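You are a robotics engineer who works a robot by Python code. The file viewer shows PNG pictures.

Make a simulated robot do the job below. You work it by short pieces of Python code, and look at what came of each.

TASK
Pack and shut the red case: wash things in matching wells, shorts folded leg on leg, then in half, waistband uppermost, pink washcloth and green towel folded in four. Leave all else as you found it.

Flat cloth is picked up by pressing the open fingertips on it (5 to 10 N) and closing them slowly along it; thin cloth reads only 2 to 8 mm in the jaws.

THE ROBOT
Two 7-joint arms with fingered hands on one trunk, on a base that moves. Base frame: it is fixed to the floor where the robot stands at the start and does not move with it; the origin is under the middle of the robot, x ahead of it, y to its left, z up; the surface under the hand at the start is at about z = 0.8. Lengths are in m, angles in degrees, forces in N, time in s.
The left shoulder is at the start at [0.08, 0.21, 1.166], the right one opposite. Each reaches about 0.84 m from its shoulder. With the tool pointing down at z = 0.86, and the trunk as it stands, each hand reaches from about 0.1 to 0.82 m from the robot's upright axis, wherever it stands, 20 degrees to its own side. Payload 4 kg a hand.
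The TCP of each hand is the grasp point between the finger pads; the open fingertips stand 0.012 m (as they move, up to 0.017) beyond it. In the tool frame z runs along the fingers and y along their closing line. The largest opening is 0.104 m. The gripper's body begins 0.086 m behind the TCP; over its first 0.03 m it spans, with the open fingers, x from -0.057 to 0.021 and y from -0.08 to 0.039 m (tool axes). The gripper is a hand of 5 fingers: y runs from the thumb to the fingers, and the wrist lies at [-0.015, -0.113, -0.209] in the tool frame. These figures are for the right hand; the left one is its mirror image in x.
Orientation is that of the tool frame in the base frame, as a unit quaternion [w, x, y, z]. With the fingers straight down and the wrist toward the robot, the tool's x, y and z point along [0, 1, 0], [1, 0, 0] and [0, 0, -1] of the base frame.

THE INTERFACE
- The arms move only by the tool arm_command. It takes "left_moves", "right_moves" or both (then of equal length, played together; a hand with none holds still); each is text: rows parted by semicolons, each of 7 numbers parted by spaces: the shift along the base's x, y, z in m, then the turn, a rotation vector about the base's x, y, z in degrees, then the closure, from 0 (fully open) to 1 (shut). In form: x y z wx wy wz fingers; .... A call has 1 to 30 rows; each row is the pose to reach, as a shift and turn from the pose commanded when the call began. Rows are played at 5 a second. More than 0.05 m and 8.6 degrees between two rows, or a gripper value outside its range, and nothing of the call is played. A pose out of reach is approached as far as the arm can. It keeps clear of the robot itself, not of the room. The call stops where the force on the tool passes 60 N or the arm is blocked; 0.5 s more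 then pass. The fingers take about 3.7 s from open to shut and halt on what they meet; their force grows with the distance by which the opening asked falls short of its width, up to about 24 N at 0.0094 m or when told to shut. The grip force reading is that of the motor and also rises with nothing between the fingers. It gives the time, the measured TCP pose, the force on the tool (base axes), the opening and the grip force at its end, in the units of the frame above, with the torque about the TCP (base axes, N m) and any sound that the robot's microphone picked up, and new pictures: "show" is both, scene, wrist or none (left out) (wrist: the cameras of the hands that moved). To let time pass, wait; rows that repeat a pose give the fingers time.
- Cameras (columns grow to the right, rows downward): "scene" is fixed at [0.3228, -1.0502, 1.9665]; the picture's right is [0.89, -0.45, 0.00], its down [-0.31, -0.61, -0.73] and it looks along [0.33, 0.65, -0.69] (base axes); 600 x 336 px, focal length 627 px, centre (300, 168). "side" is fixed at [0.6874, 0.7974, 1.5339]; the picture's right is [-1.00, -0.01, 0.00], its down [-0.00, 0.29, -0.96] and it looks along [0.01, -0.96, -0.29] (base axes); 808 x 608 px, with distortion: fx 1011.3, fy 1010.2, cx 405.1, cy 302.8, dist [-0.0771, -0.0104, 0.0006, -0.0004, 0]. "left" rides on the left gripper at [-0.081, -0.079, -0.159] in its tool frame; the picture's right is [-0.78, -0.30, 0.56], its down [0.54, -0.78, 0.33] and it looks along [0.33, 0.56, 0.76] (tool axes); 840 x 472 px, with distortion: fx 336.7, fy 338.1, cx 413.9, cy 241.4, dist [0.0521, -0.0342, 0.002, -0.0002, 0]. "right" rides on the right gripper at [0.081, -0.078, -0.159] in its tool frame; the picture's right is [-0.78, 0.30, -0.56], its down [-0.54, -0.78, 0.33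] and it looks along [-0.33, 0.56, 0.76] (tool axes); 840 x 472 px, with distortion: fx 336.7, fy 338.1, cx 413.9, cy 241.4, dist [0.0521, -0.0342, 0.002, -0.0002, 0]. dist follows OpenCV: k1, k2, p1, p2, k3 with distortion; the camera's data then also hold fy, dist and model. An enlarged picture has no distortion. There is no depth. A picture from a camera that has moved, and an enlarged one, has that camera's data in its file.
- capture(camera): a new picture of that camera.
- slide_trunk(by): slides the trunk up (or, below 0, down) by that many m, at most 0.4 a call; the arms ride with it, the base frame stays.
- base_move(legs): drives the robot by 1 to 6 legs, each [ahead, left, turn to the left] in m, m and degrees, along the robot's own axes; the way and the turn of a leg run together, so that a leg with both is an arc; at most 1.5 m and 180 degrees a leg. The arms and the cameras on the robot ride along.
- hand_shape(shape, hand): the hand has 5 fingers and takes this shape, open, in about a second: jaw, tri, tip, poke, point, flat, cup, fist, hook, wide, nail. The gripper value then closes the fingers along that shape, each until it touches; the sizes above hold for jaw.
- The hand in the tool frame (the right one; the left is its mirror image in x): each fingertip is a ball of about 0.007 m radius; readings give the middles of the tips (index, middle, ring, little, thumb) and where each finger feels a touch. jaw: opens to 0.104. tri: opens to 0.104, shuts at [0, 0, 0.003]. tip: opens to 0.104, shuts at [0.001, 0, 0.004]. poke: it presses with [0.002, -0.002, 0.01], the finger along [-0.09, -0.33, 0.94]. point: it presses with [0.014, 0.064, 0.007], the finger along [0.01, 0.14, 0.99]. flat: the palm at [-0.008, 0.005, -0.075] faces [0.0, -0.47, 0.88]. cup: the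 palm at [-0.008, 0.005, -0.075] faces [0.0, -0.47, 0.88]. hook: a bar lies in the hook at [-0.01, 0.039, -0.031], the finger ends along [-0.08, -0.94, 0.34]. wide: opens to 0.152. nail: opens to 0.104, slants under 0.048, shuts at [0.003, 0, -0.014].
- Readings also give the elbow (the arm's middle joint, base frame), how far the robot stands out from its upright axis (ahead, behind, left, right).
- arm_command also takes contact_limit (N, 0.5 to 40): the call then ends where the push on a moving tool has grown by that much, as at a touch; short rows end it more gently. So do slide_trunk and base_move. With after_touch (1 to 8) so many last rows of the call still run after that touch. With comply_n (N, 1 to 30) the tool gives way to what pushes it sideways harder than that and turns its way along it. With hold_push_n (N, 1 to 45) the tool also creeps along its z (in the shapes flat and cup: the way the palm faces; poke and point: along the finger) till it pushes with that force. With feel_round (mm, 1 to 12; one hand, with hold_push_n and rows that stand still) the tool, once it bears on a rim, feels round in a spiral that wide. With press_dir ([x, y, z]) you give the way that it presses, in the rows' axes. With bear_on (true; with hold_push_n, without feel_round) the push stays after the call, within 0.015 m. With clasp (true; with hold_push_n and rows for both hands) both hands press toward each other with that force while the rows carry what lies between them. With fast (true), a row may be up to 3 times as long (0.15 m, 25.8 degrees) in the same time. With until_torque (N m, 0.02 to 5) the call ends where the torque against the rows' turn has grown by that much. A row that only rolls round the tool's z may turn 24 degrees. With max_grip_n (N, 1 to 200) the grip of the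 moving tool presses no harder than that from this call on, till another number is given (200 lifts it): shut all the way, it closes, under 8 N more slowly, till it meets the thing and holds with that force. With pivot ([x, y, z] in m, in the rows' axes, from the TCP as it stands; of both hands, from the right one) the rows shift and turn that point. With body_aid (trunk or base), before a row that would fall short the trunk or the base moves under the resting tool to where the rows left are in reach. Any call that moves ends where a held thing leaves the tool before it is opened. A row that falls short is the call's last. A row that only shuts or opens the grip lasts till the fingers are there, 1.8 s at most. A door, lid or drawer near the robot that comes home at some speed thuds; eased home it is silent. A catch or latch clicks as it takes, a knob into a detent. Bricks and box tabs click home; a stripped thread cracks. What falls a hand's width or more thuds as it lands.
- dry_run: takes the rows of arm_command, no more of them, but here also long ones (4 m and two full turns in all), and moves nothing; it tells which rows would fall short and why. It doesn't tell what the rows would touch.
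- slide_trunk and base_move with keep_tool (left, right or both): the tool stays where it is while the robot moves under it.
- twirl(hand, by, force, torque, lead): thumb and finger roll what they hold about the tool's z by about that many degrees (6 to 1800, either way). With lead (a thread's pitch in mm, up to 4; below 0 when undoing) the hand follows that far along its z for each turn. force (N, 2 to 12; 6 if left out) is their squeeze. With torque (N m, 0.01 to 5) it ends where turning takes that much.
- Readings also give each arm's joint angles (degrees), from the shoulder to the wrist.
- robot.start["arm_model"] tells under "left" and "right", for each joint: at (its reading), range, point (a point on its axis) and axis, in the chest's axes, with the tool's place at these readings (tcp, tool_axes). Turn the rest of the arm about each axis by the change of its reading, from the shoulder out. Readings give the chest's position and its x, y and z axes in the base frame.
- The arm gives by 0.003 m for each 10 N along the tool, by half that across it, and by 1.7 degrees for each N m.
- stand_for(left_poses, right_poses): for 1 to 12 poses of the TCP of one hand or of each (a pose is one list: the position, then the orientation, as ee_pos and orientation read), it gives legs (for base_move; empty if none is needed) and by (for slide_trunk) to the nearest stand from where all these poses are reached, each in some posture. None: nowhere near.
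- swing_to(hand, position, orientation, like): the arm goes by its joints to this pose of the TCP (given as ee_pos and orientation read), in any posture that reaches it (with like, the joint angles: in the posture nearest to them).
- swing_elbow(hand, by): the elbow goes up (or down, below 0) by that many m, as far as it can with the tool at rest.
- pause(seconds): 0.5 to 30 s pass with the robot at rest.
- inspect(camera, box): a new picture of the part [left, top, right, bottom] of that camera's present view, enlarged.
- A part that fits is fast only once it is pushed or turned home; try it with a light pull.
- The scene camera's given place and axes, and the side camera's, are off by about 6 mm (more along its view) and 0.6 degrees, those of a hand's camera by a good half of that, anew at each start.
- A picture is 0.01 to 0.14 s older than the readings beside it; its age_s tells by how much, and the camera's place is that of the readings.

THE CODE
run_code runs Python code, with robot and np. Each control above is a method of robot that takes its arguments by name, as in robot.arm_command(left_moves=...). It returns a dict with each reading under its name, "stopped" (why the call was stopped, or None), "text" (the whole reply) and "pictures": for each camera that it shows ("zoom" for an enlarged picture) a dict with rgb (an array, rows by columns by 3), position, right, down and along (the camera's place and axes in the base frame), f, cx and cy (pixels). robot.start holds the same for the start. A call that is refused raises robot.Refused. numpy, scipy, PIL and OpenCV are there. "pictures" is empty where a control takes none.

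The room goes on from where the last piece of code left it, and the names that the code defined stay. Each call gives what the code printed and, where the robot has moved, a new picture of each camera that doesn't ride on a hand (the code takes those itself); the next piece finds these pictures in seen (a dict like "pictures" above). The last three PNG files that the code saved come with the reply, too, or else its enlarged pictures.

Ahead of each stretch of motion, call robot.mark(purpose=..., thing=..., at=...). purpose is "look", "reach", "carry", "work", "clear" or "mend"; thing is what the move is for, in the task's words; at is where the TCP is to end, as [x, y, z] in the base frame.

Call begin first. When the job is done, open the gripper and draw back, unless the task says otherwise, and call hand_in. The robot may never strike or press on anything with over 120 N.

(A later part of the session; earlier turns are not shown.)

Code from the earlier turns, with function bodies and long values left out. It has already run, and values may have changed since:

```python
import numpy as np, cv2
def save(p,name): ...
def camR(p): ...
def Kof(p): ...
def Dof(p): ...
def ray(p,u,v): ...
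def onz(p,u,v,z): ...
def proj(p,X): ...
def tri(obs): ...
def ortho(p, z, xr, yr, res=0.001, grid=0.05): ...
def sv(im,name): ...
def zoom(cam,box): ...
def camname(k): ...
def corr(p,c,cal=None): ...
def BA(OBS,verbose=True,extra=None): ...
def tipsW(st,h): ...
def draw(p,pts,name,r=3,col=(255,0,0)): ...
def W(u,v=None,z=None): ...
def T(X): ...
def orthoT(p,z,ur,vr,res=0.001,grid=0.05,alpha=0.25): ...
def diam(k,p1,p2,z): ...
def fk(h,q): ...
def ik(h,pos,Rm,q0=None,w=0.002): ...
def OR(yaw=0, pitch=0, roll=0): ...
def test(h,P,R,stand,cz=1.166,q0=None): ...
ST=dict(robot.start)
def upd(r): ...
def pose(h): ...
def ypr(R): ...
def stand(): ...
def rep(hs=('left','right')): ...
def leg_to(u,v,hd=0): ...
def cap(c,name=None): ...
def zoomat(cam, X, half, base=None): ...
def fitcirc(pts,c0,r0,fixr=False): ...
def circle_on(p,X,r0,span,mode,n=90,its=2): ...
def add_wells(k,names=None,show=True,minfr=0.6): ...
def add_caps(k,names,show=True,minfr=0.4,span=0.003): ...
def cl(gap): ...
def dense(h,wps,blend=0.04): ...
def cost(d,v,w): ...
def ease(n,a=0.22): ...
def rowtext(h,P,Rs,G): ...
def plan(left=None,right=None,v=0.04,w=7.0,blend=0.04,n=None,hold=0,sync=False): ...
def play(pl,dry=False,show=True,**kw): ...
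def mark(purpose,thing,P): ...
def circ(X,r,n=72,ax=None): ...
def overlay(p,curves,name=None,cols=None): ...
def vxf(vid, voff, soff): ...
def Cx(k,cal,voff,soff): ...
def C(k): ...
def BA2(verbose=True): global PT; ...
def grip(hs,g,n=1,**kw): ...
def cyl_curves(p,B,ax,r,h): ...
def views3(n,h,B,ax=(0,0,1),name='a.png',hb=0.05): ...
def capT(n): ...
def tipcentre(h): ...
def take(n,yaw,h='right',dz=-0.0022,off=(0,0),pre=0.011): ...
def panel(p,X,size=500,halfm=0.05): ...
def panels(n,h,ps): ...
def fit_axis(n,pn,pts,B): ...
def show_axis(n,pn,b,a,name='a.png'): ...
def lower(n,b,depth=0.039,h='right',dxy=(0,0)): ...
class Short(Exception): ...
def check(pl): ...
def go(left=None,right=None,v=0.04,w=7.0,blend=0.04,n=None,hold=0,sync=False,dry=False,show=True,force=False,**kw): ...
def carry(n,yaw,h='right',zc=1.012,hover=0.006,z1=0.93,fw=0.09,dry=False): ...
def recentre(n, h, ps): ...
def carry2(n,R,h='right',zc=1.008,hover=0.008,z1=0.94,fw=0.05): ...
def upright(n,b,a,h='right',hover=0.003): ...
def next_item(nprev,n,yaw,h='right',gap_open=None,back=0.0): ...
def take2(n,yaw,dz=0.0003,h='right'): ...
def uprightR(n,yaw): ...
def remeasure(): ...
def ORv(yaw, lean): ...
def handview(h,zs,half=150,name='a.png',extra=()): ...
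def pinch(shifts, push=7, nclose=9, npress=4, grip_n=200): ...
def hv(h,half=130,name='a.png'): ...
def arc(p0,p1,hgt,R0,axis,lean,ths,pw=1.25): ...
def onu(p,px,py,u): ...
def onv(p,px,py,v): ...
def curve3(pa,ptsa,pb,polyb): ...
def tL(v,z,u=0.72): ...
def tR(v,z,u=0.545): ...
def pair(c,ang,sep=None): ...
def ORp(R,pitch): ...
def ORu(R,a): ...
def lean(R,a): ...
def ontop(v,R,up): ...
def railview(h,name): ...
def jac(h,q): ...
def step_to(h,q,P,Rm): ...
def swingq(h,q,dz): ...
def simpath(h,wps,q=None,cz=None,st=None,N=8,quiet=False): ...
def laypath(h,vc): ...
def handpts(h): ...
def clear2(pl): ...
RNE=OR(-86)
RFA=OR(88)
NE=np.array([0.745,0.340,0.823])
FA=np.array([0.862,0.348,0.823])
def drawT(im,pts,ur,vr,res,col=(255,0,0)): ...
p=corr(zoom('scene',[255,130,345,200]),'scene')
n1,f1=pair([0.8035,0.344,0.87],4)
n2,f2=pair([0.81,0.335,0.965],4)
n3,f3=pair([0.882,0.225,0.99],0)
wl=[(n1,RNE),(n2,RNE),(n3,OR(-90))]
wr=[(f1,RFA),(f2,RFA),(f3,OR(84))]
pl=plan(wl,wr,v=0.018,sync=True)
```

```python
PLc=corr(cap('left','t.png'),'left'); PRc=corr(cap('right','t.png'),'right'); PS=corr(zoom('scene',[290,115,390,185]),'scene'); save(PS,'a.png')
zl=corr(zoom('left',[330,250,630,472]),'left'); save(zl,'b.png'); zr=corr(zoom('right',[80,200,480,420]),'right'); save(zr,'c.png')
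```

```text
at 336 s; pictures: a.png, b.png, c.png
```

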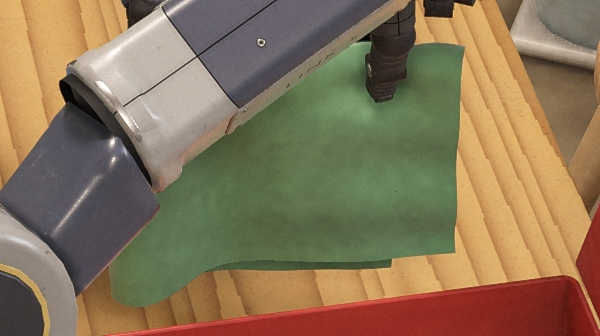

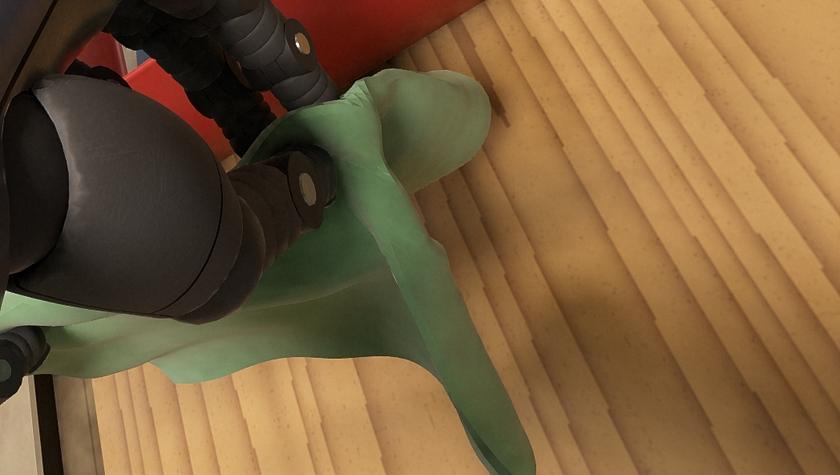

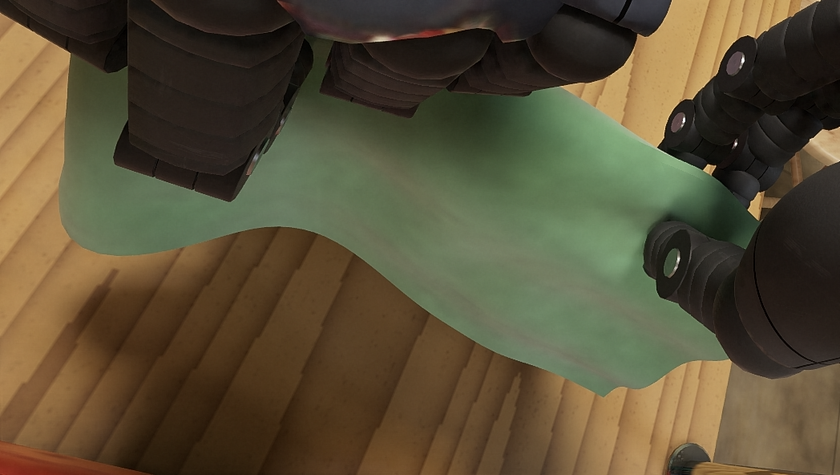

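```python
X,e=tri([(PS,125,303),(zl,485,100),(zr,85,245)]); print('near -v corner',T(X),e)
X,e=tri([(PS,455,253),(zr,604,396)]); print('far -v corner?',T(X),e)
for px in[(464,45),(455,253),(391,267)]: print(px,onv(PS,*px,0.222))
top=np.array([0.795,0.225,0.997])
o,d=ray(zl,520,478); o=T(o); d=T(d)
for t in np.arange(0.2,0.34,0.02): P=o+d*t; print(np.round(P,3),round(np.linalg.norm(P-top),3))
for px in[(352,88),(415,358),(180,382)]:
    print(px,[np.round(onz(zl,*px,z),3) for z in(0.997,0.90,0.875)])
```

```text
near -v corner [0.8032 0.1909 0.8675] [0.0045, 0.0056, 0.0073]
far -v corner? [0.9797 0.1904 0.881 ] [0.0007, 0.0007]
(464, 45) [0.9833 0.222  0.9957]
(455, 253) [0.9897 0.222  0.8494]
(391, 267) [0.9544 0.222  0.8449]
[0.812 0.303 0.954] 0.09
[0.819 0.304 0.935] 0.103
[0.826 0.305 0.917] 0.117
[0.833 0.306 0.898] 0.133
[0.84  0.307 0.879] 0.15
[0.847 0.308 0.86 ] 0.168
[0.854 0.309 0.842] 0.186
[0.861 0.31  0.823] 0.204
(352, 88) [array([ 0.828, -0.012,  0.997]), array([ 0.85 , -0.067,  0.9  ]), array([ 0.856, -0.082,  0.875])]
(415, 358) [array([0.852, 0.037, 0.997]), array([0.89 , 0.016, 0.9  ]), array([0.9  , 0.01 , 0.875])]
(180, 382) [array([0.902, 0.008, 0.997]), array([ 0.973, -0.034,  0.9  ]), array([ 0.992, -0.044,  0.875])]
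at 336 s; pictures: none, as the robot has not moved
```

```python
def tw(v,z,ln,dzf=0.0,uc=0.884):
    n,f=pair([uc,v,z],0); return (n,lean(OR(-90),ln)),(f+[0,0,dzf],lean(OR(84),ln))
w=[tw(0.125,0.978,3),tw(0.068,0.945,7),tw(0.03,0.918,9),tw(-0.005,0.892,11,-0.004),tw(-0.032,0.881,12,-0.007)]
wl=[a for a,b in w]; wr=[b for a,b in w]
pl=plan(wl,wr,v=0.016,sync=True); print(clear2(pl)); print(check(pl))
simpath('left',wl,N=4); simpath('right',wr,N=4)
mark('carry','green towel',wr[-1][0])
go(left=wl[:3],right=wr[:3],v=0.016,sync=True)
cap('right','a.png'); cap('left','b.png'); save(zoom('side',[100,430,400,608]),'c.png')
```

```text
[0.011 0.011 0.011 0.011 0.011 0.011 0.011 0.01  0.011 0.011 0.011 0.011 0.011 0.011 0.01  0.01  0.009 0.008 0.007 0.006 0.006 0.006]
(True, 'every row is in reach')
  left [0.824 0.225 0.987] [ 19.  55. -47.  82.  72. -94. -45.] elb [0.64  0.502 1.043] wr [0.84 0.34 1.2 ]
  left [0.826 0.088 0.957] [ -4.  61. -51.  66.  65. -82. -36.] elb [0.678 0.411 1.072] wr [0.84 0.18 1.18]
  left [0.826 0.02  0.91 ] [-18.  65. -53.  47.  63. -74. -37.] elb [0.679 0.345 1.088] wr [0.84 0.1  1.14]
  left [ 0.826 -0.032  0.881] [-32.  70. -52.  25.  65. -68. -42.] elb [0.665 0.279 1.113] wr [0.84 0.04 1.11]
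  right [0.941 0.223 0.985] [ -3.  66. -25.  45.  56. -89. -58.] elb [ 0.687 -0.002  1.089] wr [0.95 0.11 1.2 ]
  right [0.942 0.088 0.957] [ 13.  59. -21.  48.  61. -95. -73.] elb [ 0.661 -0.07   1.058] wr [ 0.95 -0.05  1.15]
  right [0.942 0.02  0.909] [ 19.  58. -19.  38.  63. -95. -87.] elb [ 0.649 -0.095  1.053] wr [ 0.95 -0.13  1.1 ]
  right [ 0.942 -0.032  0.874] [  23.   62.  -18.   22.   64.  -94. -100.] elb [ 0.654 -0.112  1.07 ] wr [ 0.95 -0.19  1.05]
left err mm [-0.   0.4  0.1]
right err mm [-0.9  0.8  0.5]
left T [0.826  0.0304 0.9181] ypr [-90.2  -8.9   0.1] gap 0.0052 gf 24.2 F [ 0.7 -0.4  1.7] q [-14.  64. -54.  53.  63. -76. -35.]
right T [0.9411 0.0308 0.9185] ypr [83.9  8.8  0.8] gap 0.008 gf 24.3 F [-1.3  1.7 -0.9] q [ 19.  57. -20.  44.  63. -96. -82.]
stand (array([0.3429, 0.2005]), 0.0) chest z 1.2252 t 339.7 stopped None
at 340 s; pictures: scene, side, a.png, b.png, c.png
```

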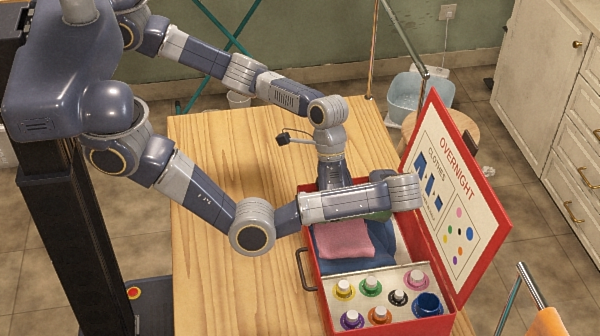

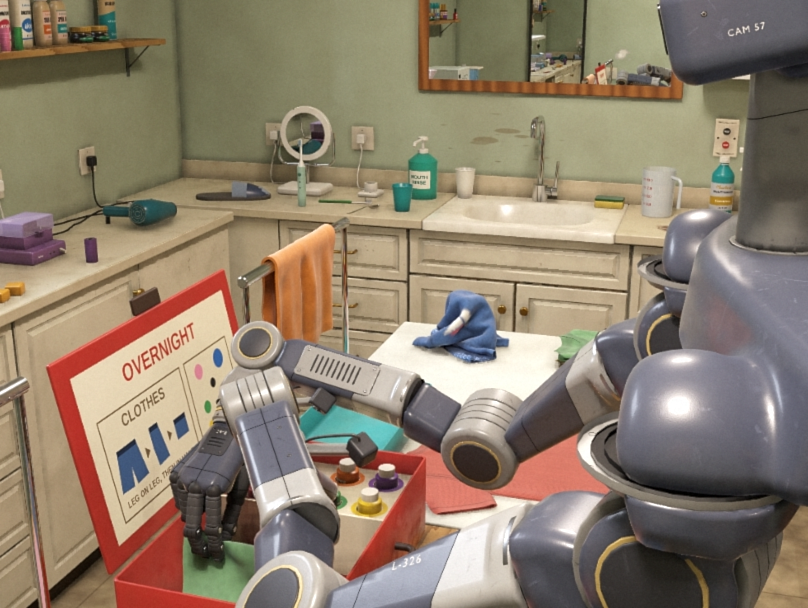

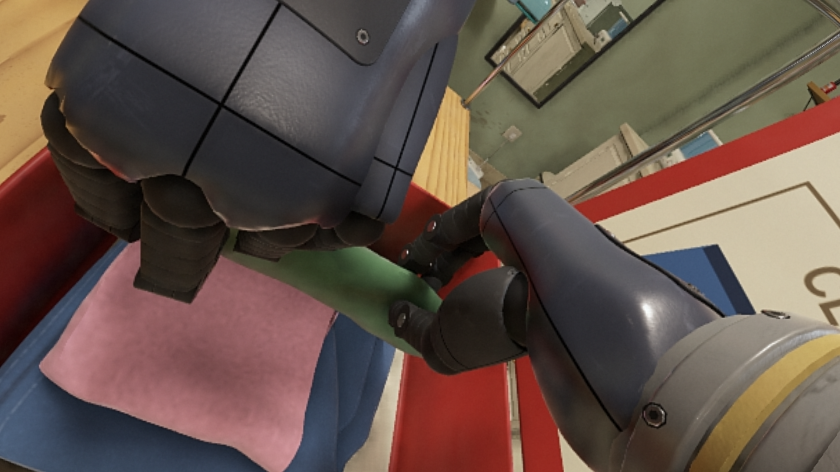

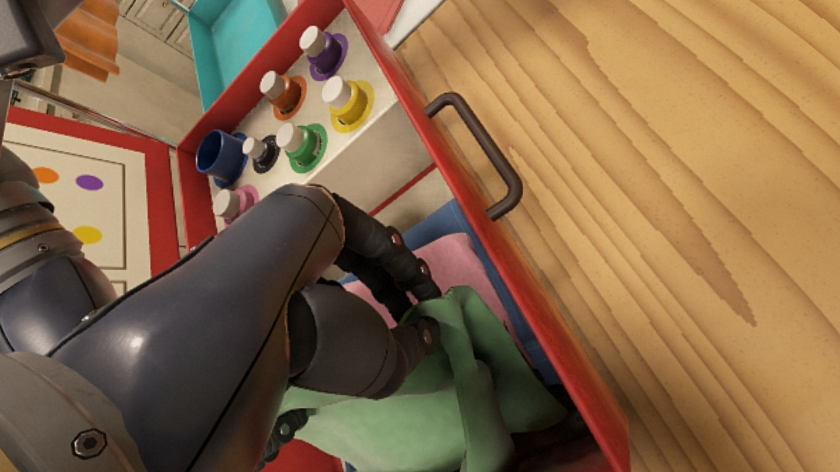

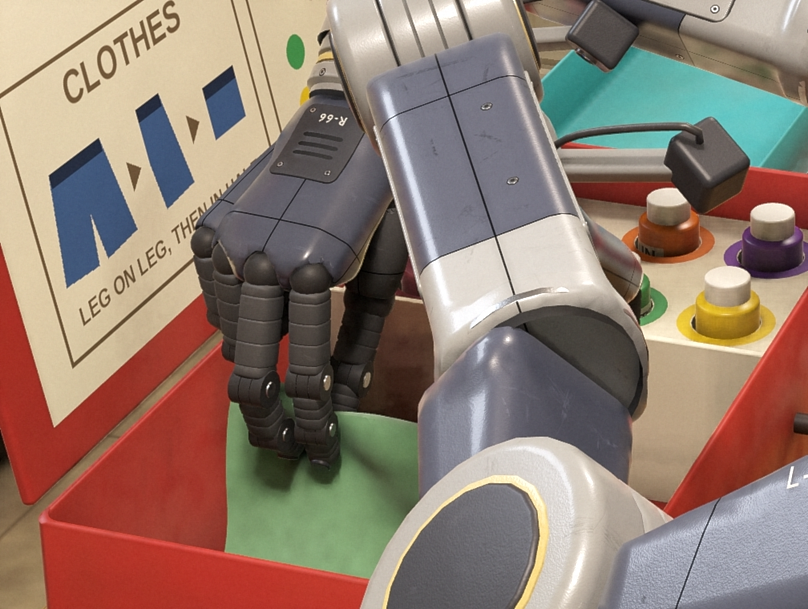

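```python
zl=corr(zoom('left',[270,260,640,472]),'left'); save(zl,'a.png')
print(tipsW(ST,'left'))
```

```text
[[ 0.7907 -0.2116  0.9127]
 [ 0.8091 -0.2163  0.9131]
 [ 0.8221 -0.2176  0.9834]
 [ 0.8345 -0.2203  0.9888]
 [ 0.8041 -0.1979  0.9176]]
at 340 s; pictures: a.png
```

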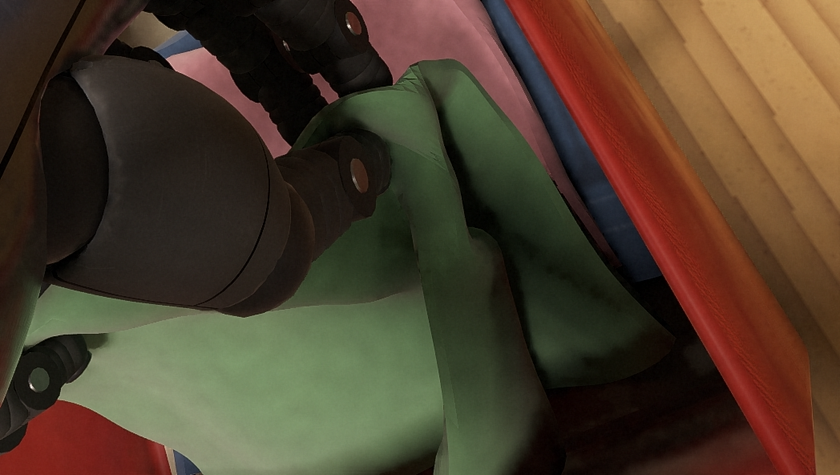

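```python
go(left=wl[3:],right=wr[3:],v=0.012,sync=True)
cap('right','a.png'); zl=corr(zoom('left',[270,260,640,472]),'left'); save(zl,'b.png'); save(zoom('side',[100,430,400,608]),'c.png')
```

```text
left err mm [-0.3  0.2 -0.3]
right err mm [ 0.3 -0.1  0. ]
left T [ 0.8257 -0.0318  0.8807] ypr [-89.9 -12.   -0.2] gap 0.0052 gf 24.1 F [0.9 0.7 0.9] q [-30.  69. -52.  29.  64. -68. -40.]
right T [ 0.9423 -0.0321  0.874 ] ypr [84.  12.   1.2] gap 0.008 gf 24.1 F [-1.9  1.6  0.7] q [ 23.  60. -19.  27.  64. -95. -99.]
stand (array([0.3429, 0.2005]), 0.0) chest z 1.2252 t 341.7 stopped None
at 342 s; pictures: scene, side, a.png, b.png, c.png
```

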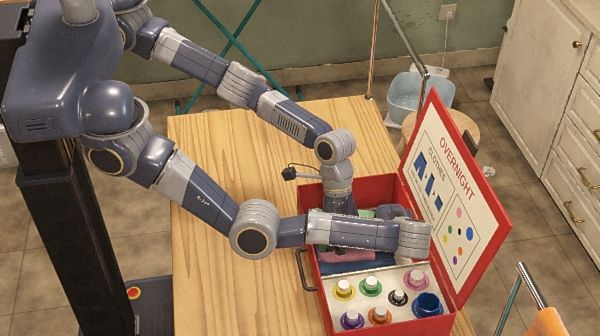

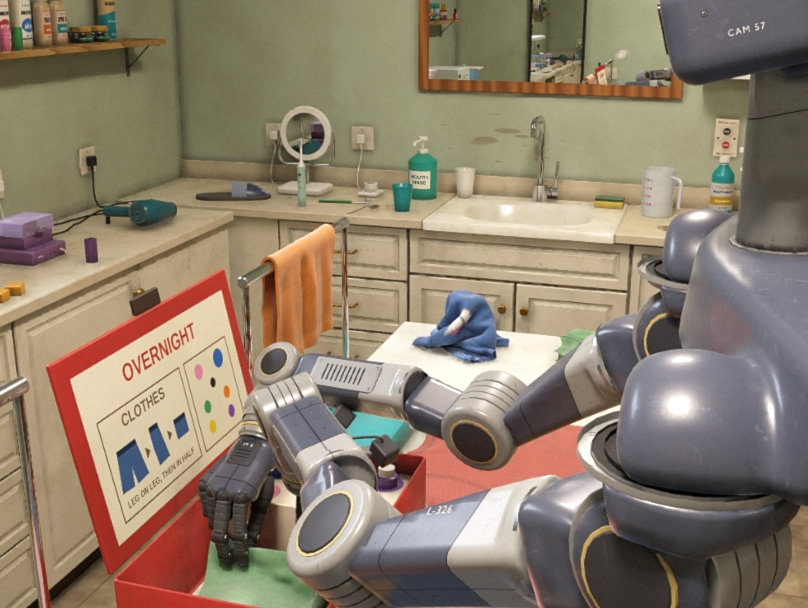

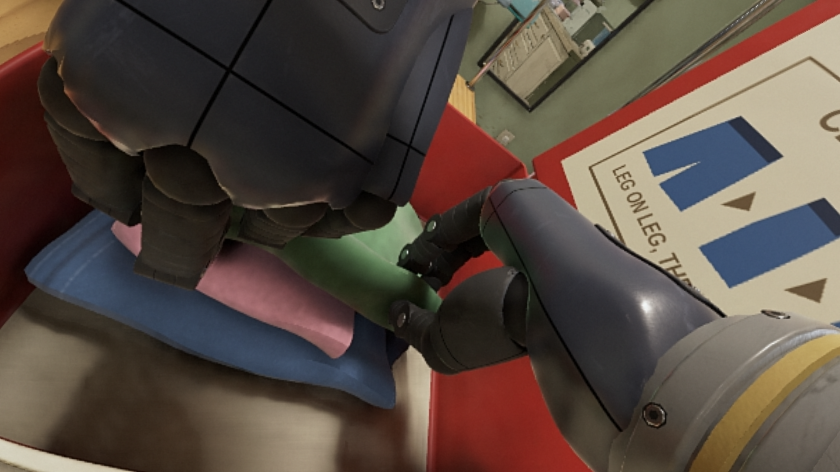

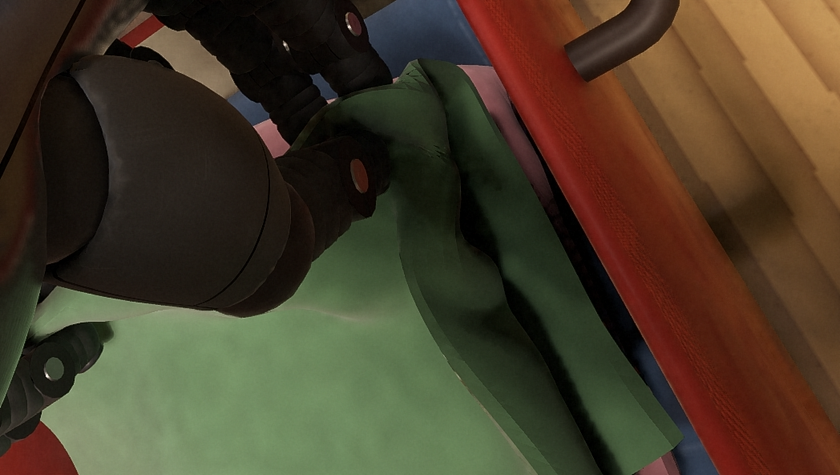

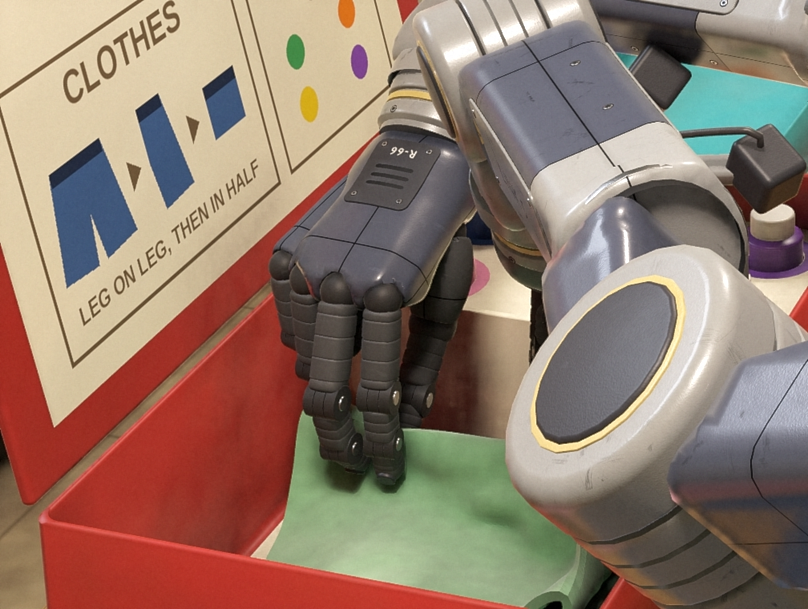

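```python
pL,RL=pose('left'); pR,RR_=pose('right'); g=cl(0.04)
mark('clear','green towel',pR+[-0.01,-0.01,0.10])
go(left=[(pL+[0,0,0.005],RL,g)],right=[(pR+[0,0,0.005],RR_,g)],n=7,show=False)
wl=[(pL+[0,-0.004,0.04],RL,g),(pL+[-0.008,0.02,0.095],lean(OR(-82),4),g)]; wr=[(pR+[0,-0.004,0.04],RR_,g),(pR+[-0.004,-0.025,0.105],lean(OR(74),8),g)]
pl=plan(wl,wr,v=0.02,sync=True); print(clear2(pl),check(pl)); play(pl)
PRc=corr(cap('right','a.png'),'right'); PLc=corr(cap('left','b.png'),'left'); save(zoom('side',[100,430,400,608]),'c.png')
```

```text
[0.006 0.007 0.008 0.01  0.017 0.023 0.027] (True, 'every row is in reach')
left err mm [0.4 0.1 0. ]
right err mm [-1.1 -0.5  0.4]
left T [ 0.8181 -0.0117  0.9757] ypr [-82.1  -3.9   0.9] gap 0.0388 gf 0.1 F [ 0.6 -0.1  1.8] q [-17.  68. -52.  57.  60. -74. -21.]
right T [ 0.9372 -0.0576  0.9794] ypr [73.8  7.8  2.7] gap 0.0392 gf 0.1 F [-2.1  0.5 -1.3] q [  28.   62.  -19.   47.   64. -102.  -75.]
stand (array([0.3429, 0.2005]), 0.0) chest z 1.2261 t 347.0 stopped None
at 347 s; pictures: scene, side, a.png, b.png, c.png
```

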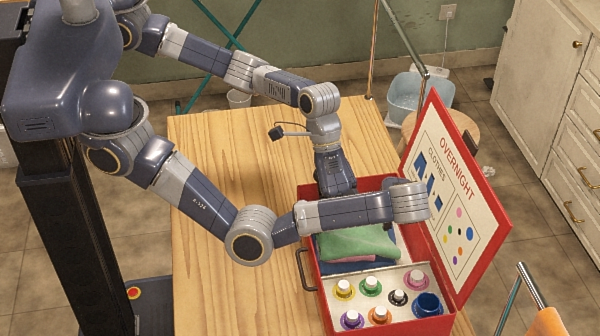

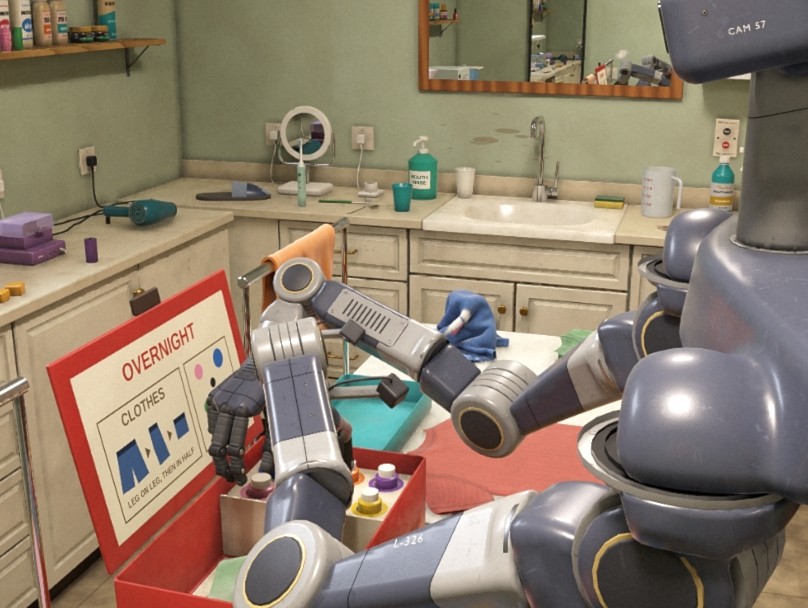

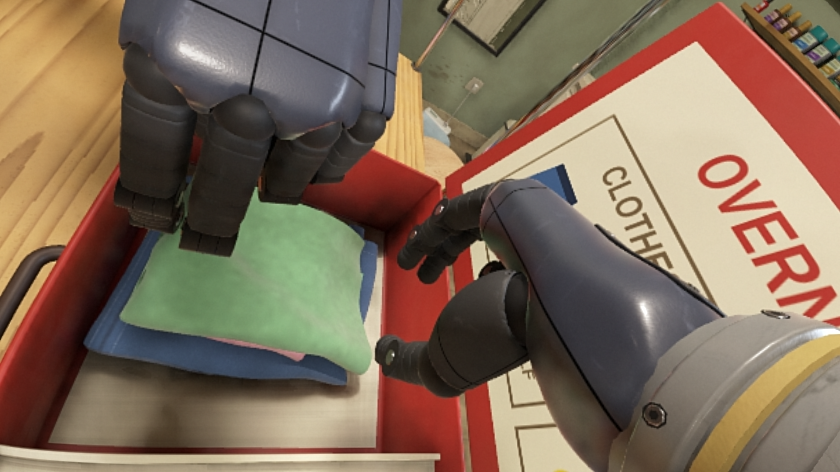

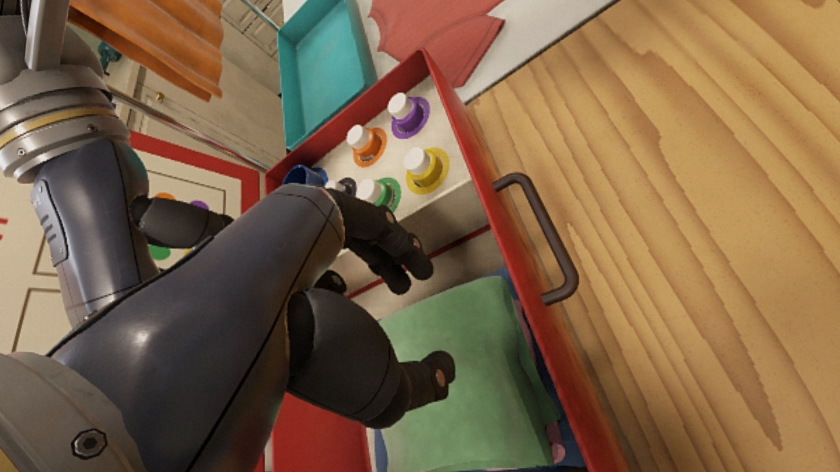

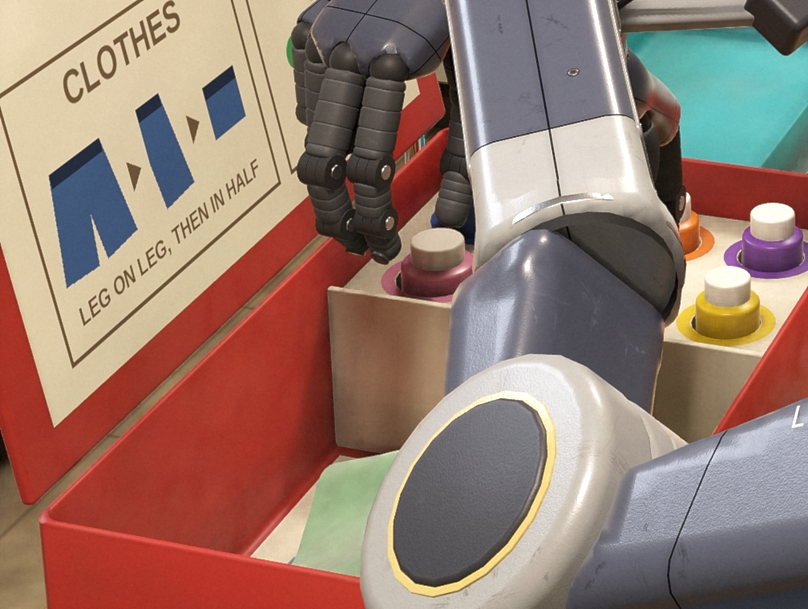

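```python
zl=corr(zoom('left',[330,250,650,472]),'left'); save(zl,'a.png')
zr=corr(zoom('right',[60,160,460,410]),'right'); save(zr,'b.png')
zs=corr(zoom('scene',[300,200,410,280]),'scene'); save(zs,'c.png')
```

```text
at 347 s; pictures: a.png, b.png, c.png
```

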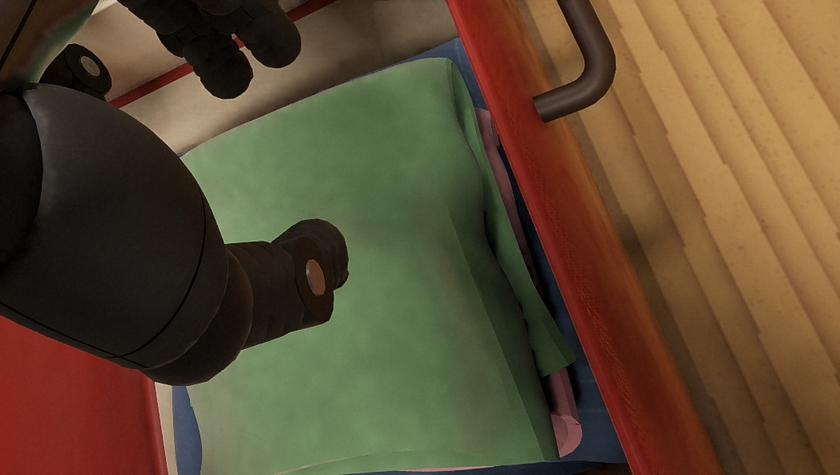

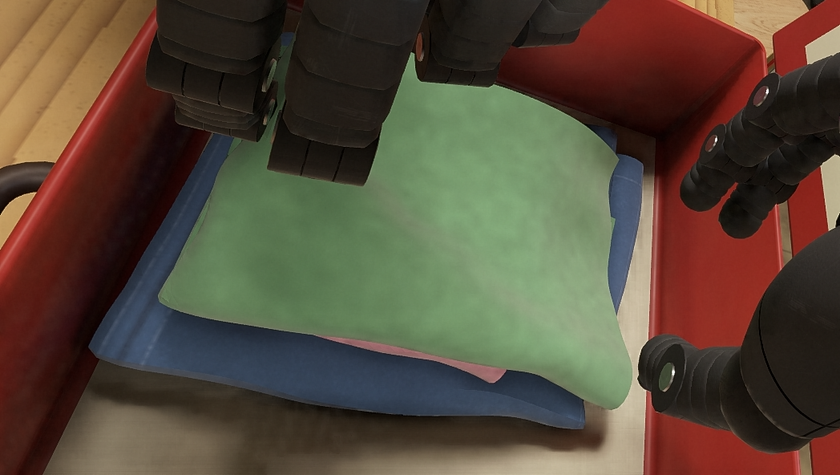

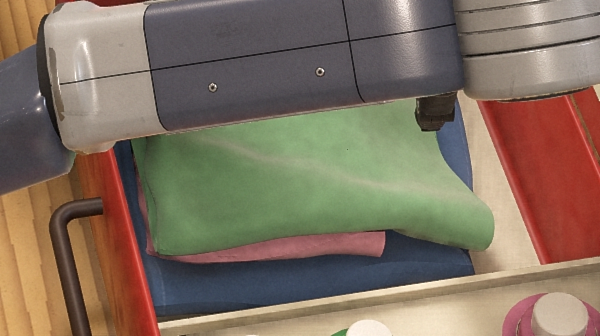

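```python
zs=corr(zoom('scene',[440,115,500,165]),'scene'); save(zs,'a.png')
zd=corr(zoom('side',[105,270,195,338]),'side'); save(zd,'b.png')
zm=zoom('side',[590,45,680,110]); save(zm,'c.png')
```

```text
at 347 s; pictures: a.png, b.png, c.png
```

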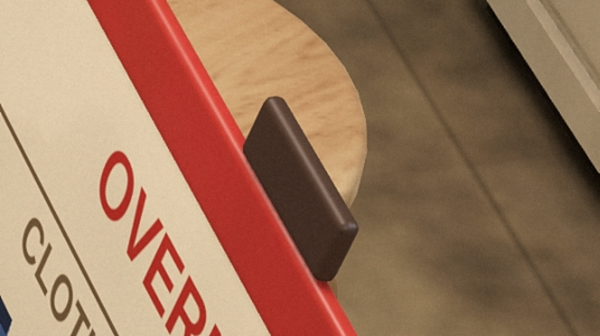

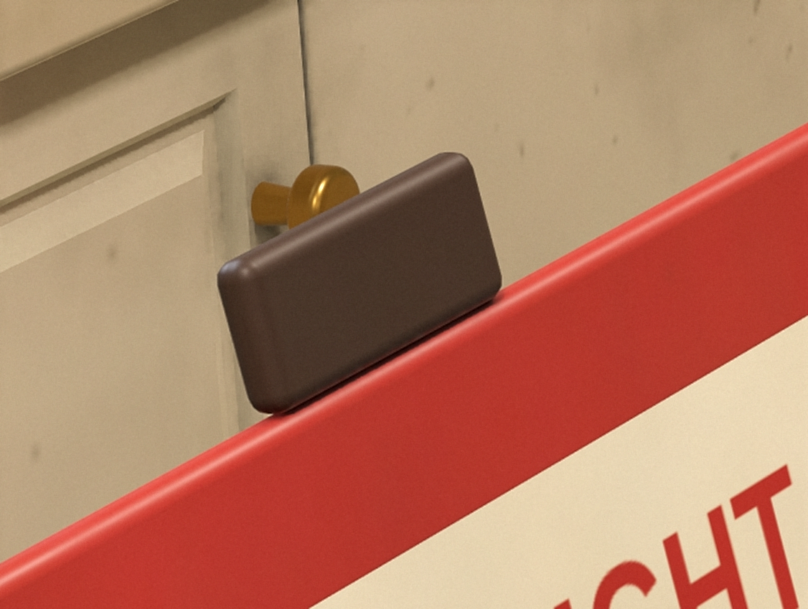

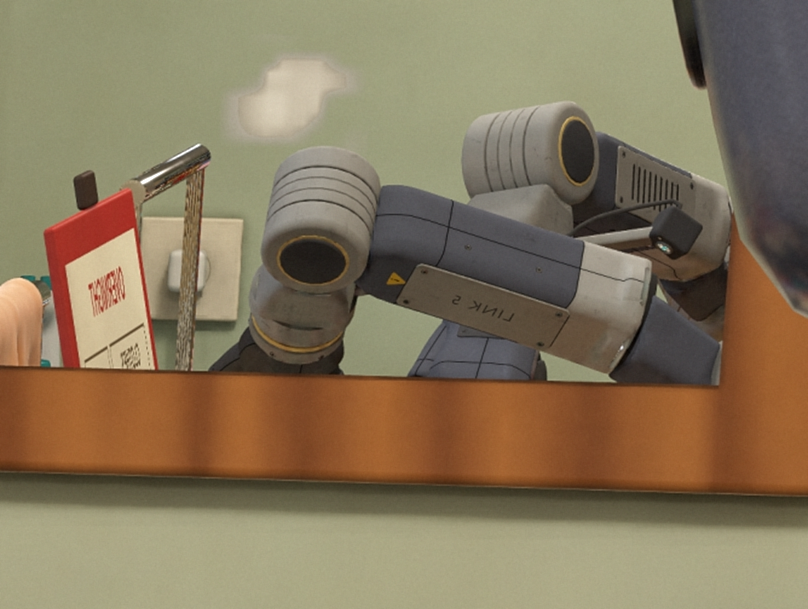

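```python
for nm,a,b in[('top +v',(274,100),(238,266)),('top -v',(351,227),(459,158)),('bot -v',(323,278),(497,293))]:
    X,e=tri([(zs,*a),(zd,*b)]); print(nm,T(X),e)
z1=corr(zoom('scene',[385,75,525,330]),'scene'); save(z1,'a.png')
z2=corr(zoom('side',[20,250,440,608]),'side'); save(z2,'b.png')
z3=corr(zoom('right',[380,0,840,472]),'right'); save(z3,'c.png')
```

```text
top +v [ 1.0811 -0.0476  1.1857] [0.0002, 0.0002]
top -v [ 1.0814 -0.1045  1.1856] [0.0006, 0.0006]
bot -v [ 1.0769 -0.1041  1.1665] [0.0008, 0.0008]
at 347 s; pictures: a.png, b.png, c.png
```

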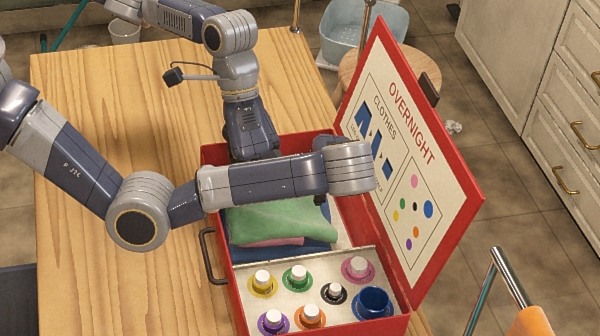

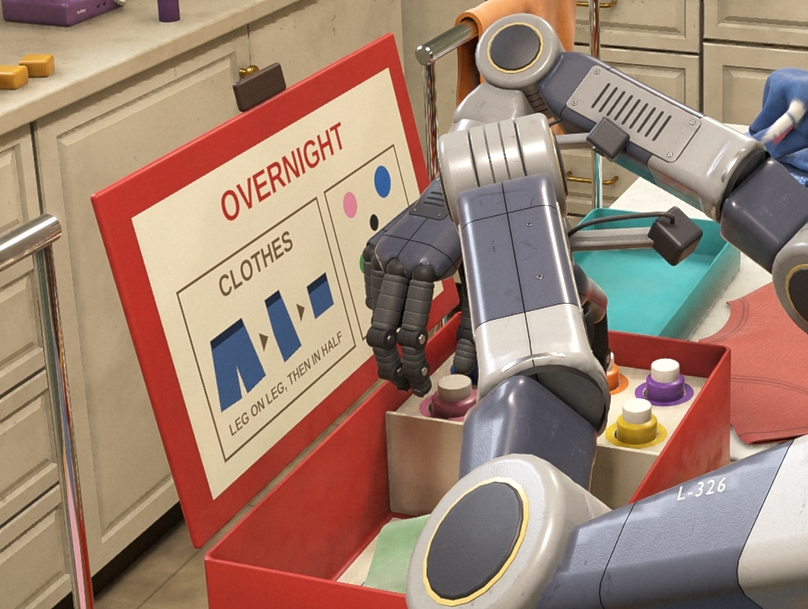

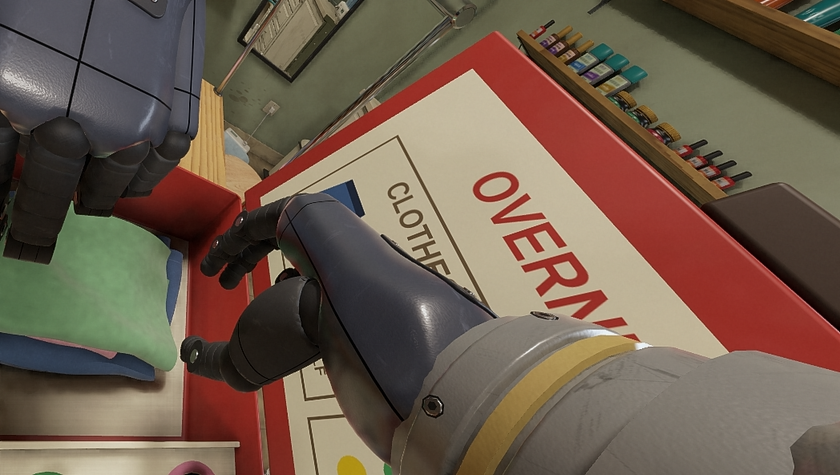

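```python
a1=corr(zoom('side',[95,550,165,603]),'side'); a2=corr(zoom('right',[410,160,500,210]),'right'); a3=corr(zoom('scene',[385,160,425,190]),'scene')
save(a1,'a.png'); save(a2,'b.png'); save(a3,'c.png')
```

```text
at 347 s; pictures: a.png, b.png, c.png
```

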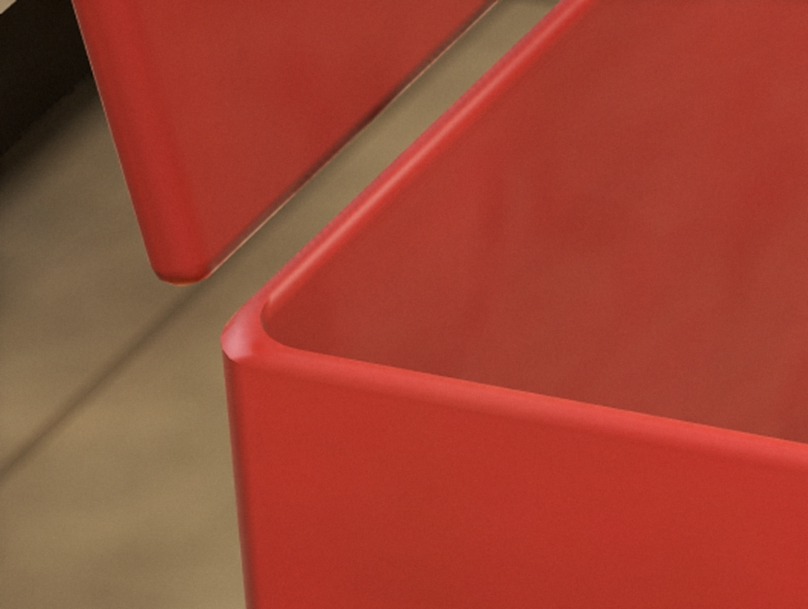

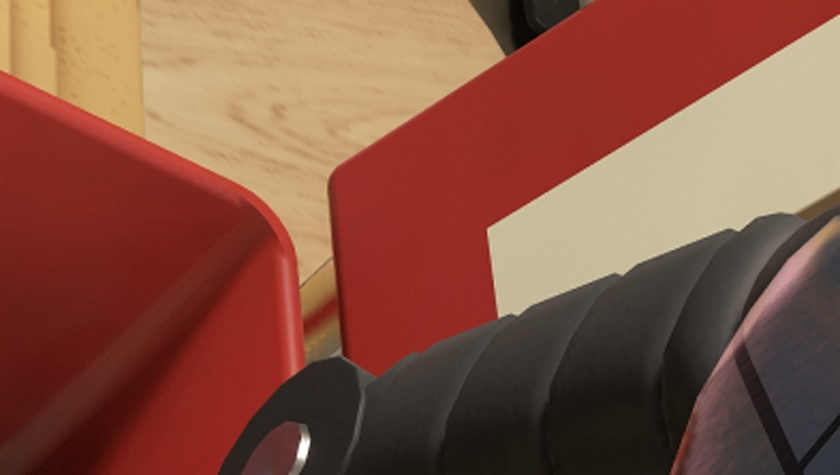

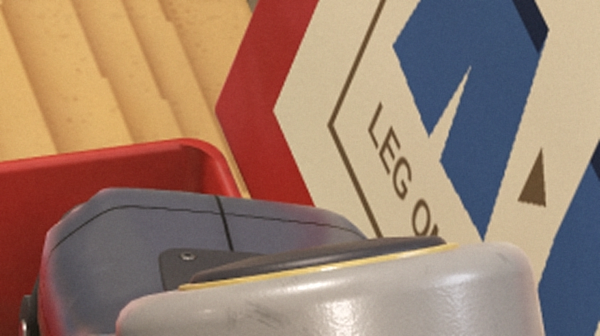

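```python
X,e=tri([(a1,206,283),(a2,327,172),(a3,213,108)]); LB=T(X); print('lid inner bottom +v',LB,e)
X,e=tri([(a1,220,338),(a2,292,212),(a3,215,141)]); CB=T(X); print('case outer rim back +v',CB,e)
X,e=tri([(z2,98,198),(z3,497,31),(z1,378,16)]); LT=T(X); print('lid inner top +v',LT,e)
d=LT-LB; print('len',np.linalg.norm(d),'open',180-np.degrees(np.arctan2(d[2],d[0])))
for px in[(150,280),(206,283)]: print(px,onv(a1,*px,LB[1]))
print(onv(a1,220,338,LB[1]))
for nm,obs in[('tab top +v',[(zd,238,266),(z3,782,183)]),('tab bot +v',[(zd,272,412),(z3,703,205)])]:
    X,e=tri(obs); print(nm,T(X),e)
```

```text
lid inner bottom +v [1.0216 0.1289 0.9246] [0.0002, 0.0005, 0.0004]
case outer rim back +v [1.0218 0.1272 0.9173] [0.0003, 0.0013, 0.0012]
lid inner top +v [1.073  0.1276 1.1636] [0.0005, 0.0009, 0.0007]
len 0.2444256732123665 open 102.13651002042845
(150, 280) [1.0279 0.1289 0.9236]
(206, 283) [1.0214 0.1289 0.9245]
[1.0204 0.1289 0.9184]
tab top +v [ 1.0798 -0.0451  1.1862] [0.0005, 0.0005]
tab bot +v [ 1.0758 -0.0445  1.1666] [0.0, 0.0]
at 347 s; pictures: none, as the robot has not moved
```

```python
HG=np.array([1.0245,-0.0755,0.921])
def lidax(a):
    a=np.radians(a); return np.array([-np.cos(a),0,np.sin(a)]),np.array([np.sin(a),0,np.cos(a)])  # radial, outward normal
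DD=0.0165
def lidpose(a):
    pit=np.interp(a,[0,20,60,102],[48,44,28,10]); R=OR(0,pit); er,en=lidax(a)
    rc=np.interp(a,[0,8,25,60,102],[0.2515,0.2515,0.248,0.248,0.250])
    c=HG+rc*er      # midpoint between thumb ball and finger balls
    return c-R[:,2]*0.003,R
for a in(102,90,75,60,45,30,20,10,5,0):
    P,R=lidpose(a); er,en=lidax(a); c=P+R[:,2]*0.003; th=c-R[:,1]*DD-HG; fi=c+R[:,1]*DD-HG
    print(a,np.round(P,4),'thumb r,n %.4f %.4f'%(th@er,th@en),'fing r,n %.4f %.4f'%(fi@er,fi@en))
P0,R0=lidpose(102); g=cl(0.04)
HOV=P0+lidax(102)[0]*0.048
wr=[(np.array([0.94,-0.075,1.06]),lean(OR(60),5),g),(np.array([0.96,-0.08,1.17]),OR(25,6),g),(np.array([1.02,-0.077,1.235]),OR(5,10),g),(HOV,R0,g)]
wl=[(np.array([0.79,0.10,1.01]),OR(-70,3),g),(np.array([0.745,0.24,1.02]),OR(-48,8),g),(np.array([0.715,0.33,1.02]),OR(-32,12),g),(np.array([0.70,0.37,1.02]),OR(-25,14),g)]
pl=plan(wl,wr,v=0.032,w=7,sync=True); print(clear2(pl),check(pl))
q=simpath('right',wr,N=5); simpath('left',wl,N=4)
o=np.array([*stand()[0],1.226])
for a in range(102,-1,-3):
    P,R=lidpose(a); q=step_to('right',q,P-o,R)
    if a%15==0: pts=fk('right',q)[2]+o; print(a,np.round(q),np.round(pts[3],2),np.round(pts[5],2))
```

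```text
102 [ 1.076  -0.0755  1.1685] thumb r,n 0.2438 -0.0153 fing r,n 0.2562 0.0153
90 [ 1.0237 -0.0755  1.1733] thumb r,n 0.2451 -0.0159 fing r,n 0.2537 0.0159
75 [ 0.959  -0.0755  1.164 ] thumb r,n 0.2468 -0.0164 fing r,n 0.2506 0.0164
60 [ 0.8991 -0.0755  1.1384] thumb r,n 0.2486 -0.0165 fing r,n 0.2474 0.0165
45 [ 0.8475 -0.0755  1.0988] thumb r,n 0.2511 -0.0162 fing r,n 0.2449 0.0162
30 [ 0.8078 -0.0755  1.0473] thumb r,n 0.2536 -0.0155 fing r,n 0.2424 0.0155
20 [ 0.7884 -0.0755  1.0083] thumb r,n 0.2563 -0.0148 fing r,n 0.2418 0.0148
10 [ 0.7751 -0.0755  0.9667] thumb r,n 0.2603 -0.0137 fing r,n 0.2419 0.0137
5 [ 0.7718 -0.0755  0.945 ] thumb r,n 0.2617 -0.0130 fing r,n 0.2413 0.0130
0 [ 0.7708 -0.0755  0.923 ] thumb r,n 0.2625 -0.0123 fing r,n 0.2405 0.0123
[0.033 0.042 0.057 0.079 0.107 0.144 0.185 0.211 0.236 0.264 0.293 0.325 0.359 0.39  0.411 0.427 0.437] (False, "left hand would fall short: row 17 (row 17: the arm would meet the robot's body; short by 0.004 m and 1.0 degrees; the last pose is in reach with the trunk moved by 0.05 m; with body_aid the robot looks for a place from which the rows are in reach)")
  right [ 0.937 -0.058  0.979] [  28.   63.  -19.   45.   63. -102.  -76.] elb [ 0.645 -0.135  1.073] wr [ 0.92 -0.2   1.17]
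  right [ 0.941 -0.073  1.06 ] [  30.   67.  -18.   55.   60. -103.  -56.] elb [ 0.652 -0.146  1.094] wr [ 0.9  -0.2   1.26]
  right [ 0.965 -0.079  1.168] [ 28.  74. -17.  69.  45. -99. -18.] elb [ 0.666 -0.148  1.125] wr [ 0.85 -0.15  1.36]
  right [ 1.022 -0.077  1.226] [ 23.  84. -20.  59.  32. -91.  -1.] elb [ 0.691 -0.128  1.177] wr [ 0.88 -0.1   1.41]
  right [ 1.086 -0.076  1.215] [ 17.  90. -22.  39.  28. -79.   0.] elb [ 0.705 -0.102  1.212] wr [ 0.94 -0.09  1.4 ]
  left [ 0.818 -0.012  0.976] [-18.  68. -52.  55.  61. -74. -23.] elb [0.685 0.344 1.102] wr [0.82 0.09 1.19]
  left [0.776 0.142 1.013] [ 13.  50. -53. 102.  50. -85.  -2.] elb [0.633 0.477 1.024] wr [0.73 0.26 1.21]
  left [0.726 0.298 1.02 ] [ 46.  26. -54. 134.  38. -97.   0.] elb [0.495 0.511 0.952] wr [0.62 0.4  1.2 ]
  left [0.7  0.37 1.02] [  65.   10.  -51.  144.   35. -101.  -13.] elb [0.423 0.453 0.928] wr [0.56 0.45 1.2 ]
90 [ 24.  72. -23.  72.  26. -85.   6.] [ 0.67 -0.13  1.11] [ 0.86 -0.09  1.35]
75 [ 30.  59. -23.  95.  25. -89.   8.] [ 0.63 -0.14  1.06] [ 0.78 -0.09  1.32]
60 [ 36.  44. -24. 113.  24. -86.   6.] [ 0.57 -0.13  1.  ] [ 0.7  -0.09  1.27]
45 [ 43.  24. -25. 127.  23. -77.  -2.] [ 0.49 -0.09  0.95] [ 0.64 -0.09  1.21]
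30 [ 50.  -3. -23. 132.  31. -59. -25.] [0.39 0.01 0.93] [ 0.59 -0.09  1.13]
15 [ 51. -22. -14. 127.  56. -45. -59.] [0.33 0.09 0.96] [ 0.55 -0.09  1.06]
0 [ 49. -28.  -9. 115.  81. -42. -88.] [0.32 0.11 0.97] [ 0.54 -0.09  0.98]
at 347 s; pictures: scene, side
```

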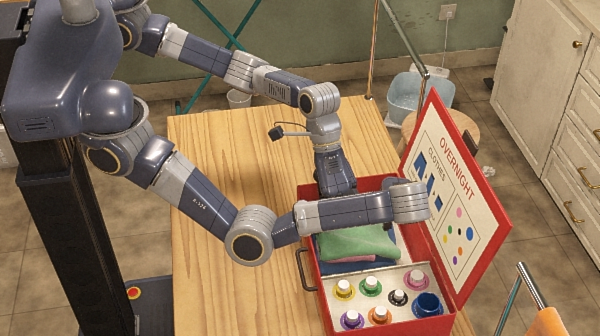

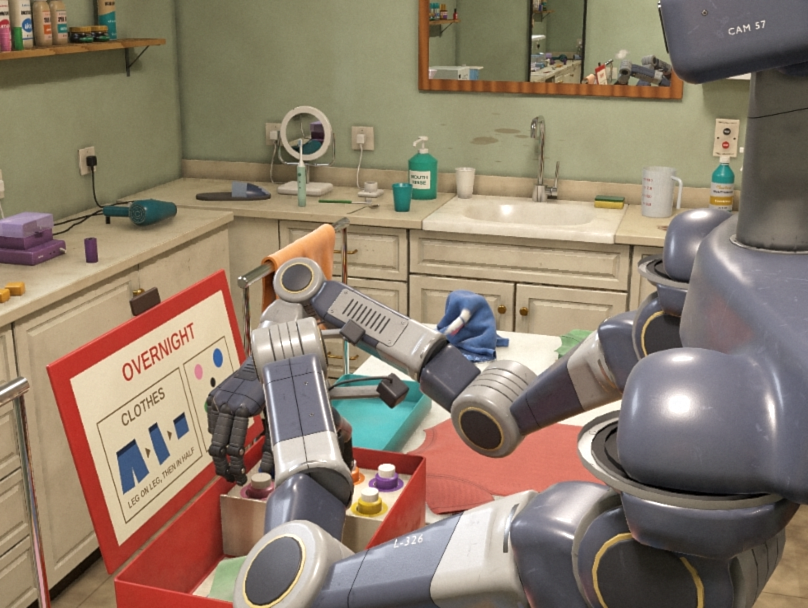

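```python
wl=[(np.array([0.80,0.10,1.005]),OR(-72,3),g),(np.array([0.785,0.23,1.01]),OR(-58,8),g),(np.array([0.78,0.31,1.005]),OR(-48,11),g),(np.array([0.78,0.35,1.0]),OR(-45,12),g)]
pl=plan(wl,wr,v=0.032,w=7,sync=True); ok=check(pl); print(clear2(pl),ok)
assert ok[0]
mark('reach','red case lid',P0)
play(pl); print(T(ST['left_elbow']),T(ST['right_elbow']))
p,R=pose('right'); pz=corr(zoomat('right',W(P0),150),'right')
er,en=lidax(102)
def tabcurve(a):
    er,en=lidax(a); o=HG*[1,0,1]-en*0.0033
    return [W(np.array([o+er*r+[0,v,0] for r,v in[(0.25,-0.045),(0.271,-0.045),(0.271,-0.106),(0.25,-0.106)]])),W(np.array([o+er*0.2475+[0,v,0] for v in np.linspace(0.127,-0.28,30)]))]
overlay(pz,tabcurve(102),'a.png')
zs=corr(zoom('scene',[285,160,465,336]),'scene'); save(zs,'b.png'); PLc=corr(cap('left','c.png'),'left')
```

```text
[0.032 0.04  0.053 0.074 0.101 0.134 0.168 0.205 0.229 0.252 0.281 0.306 0.333 0.357 0.372 0.383 0.39 ] (True, 'every row is in reach')
left err mm [-0.9 -0.5  0. ]
right err mm [ 0.4  0.4 -0.8]
left T [0.7791 0.3495 1.    ] ypr [-44.9  11.8  -0.2] gap 0.0388 gf 0.2 F [ 0.4 -0.7 -0.5] q [ 52.  28. -47. 120.  53. -92. -21.]
right T [ 1.0864 -0.0751  1.2146] ypr [-0.3  9.9 -0.2] gap 0.0392 gf 0.1 F [-1.1  0.9  1.4] q [ 17.  90. -22.  41.  27. -80.   1.]
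stand (array([0.3429, 0.2005]), 0.0) chest z 1.2253 t 351.5 stopped None
[0.4897 0.5226 0.954 ] [ 0.7072 -0.1024  1.207 ]
at 351 s; pictures: scene, side, a.png, b.png, c.png
```

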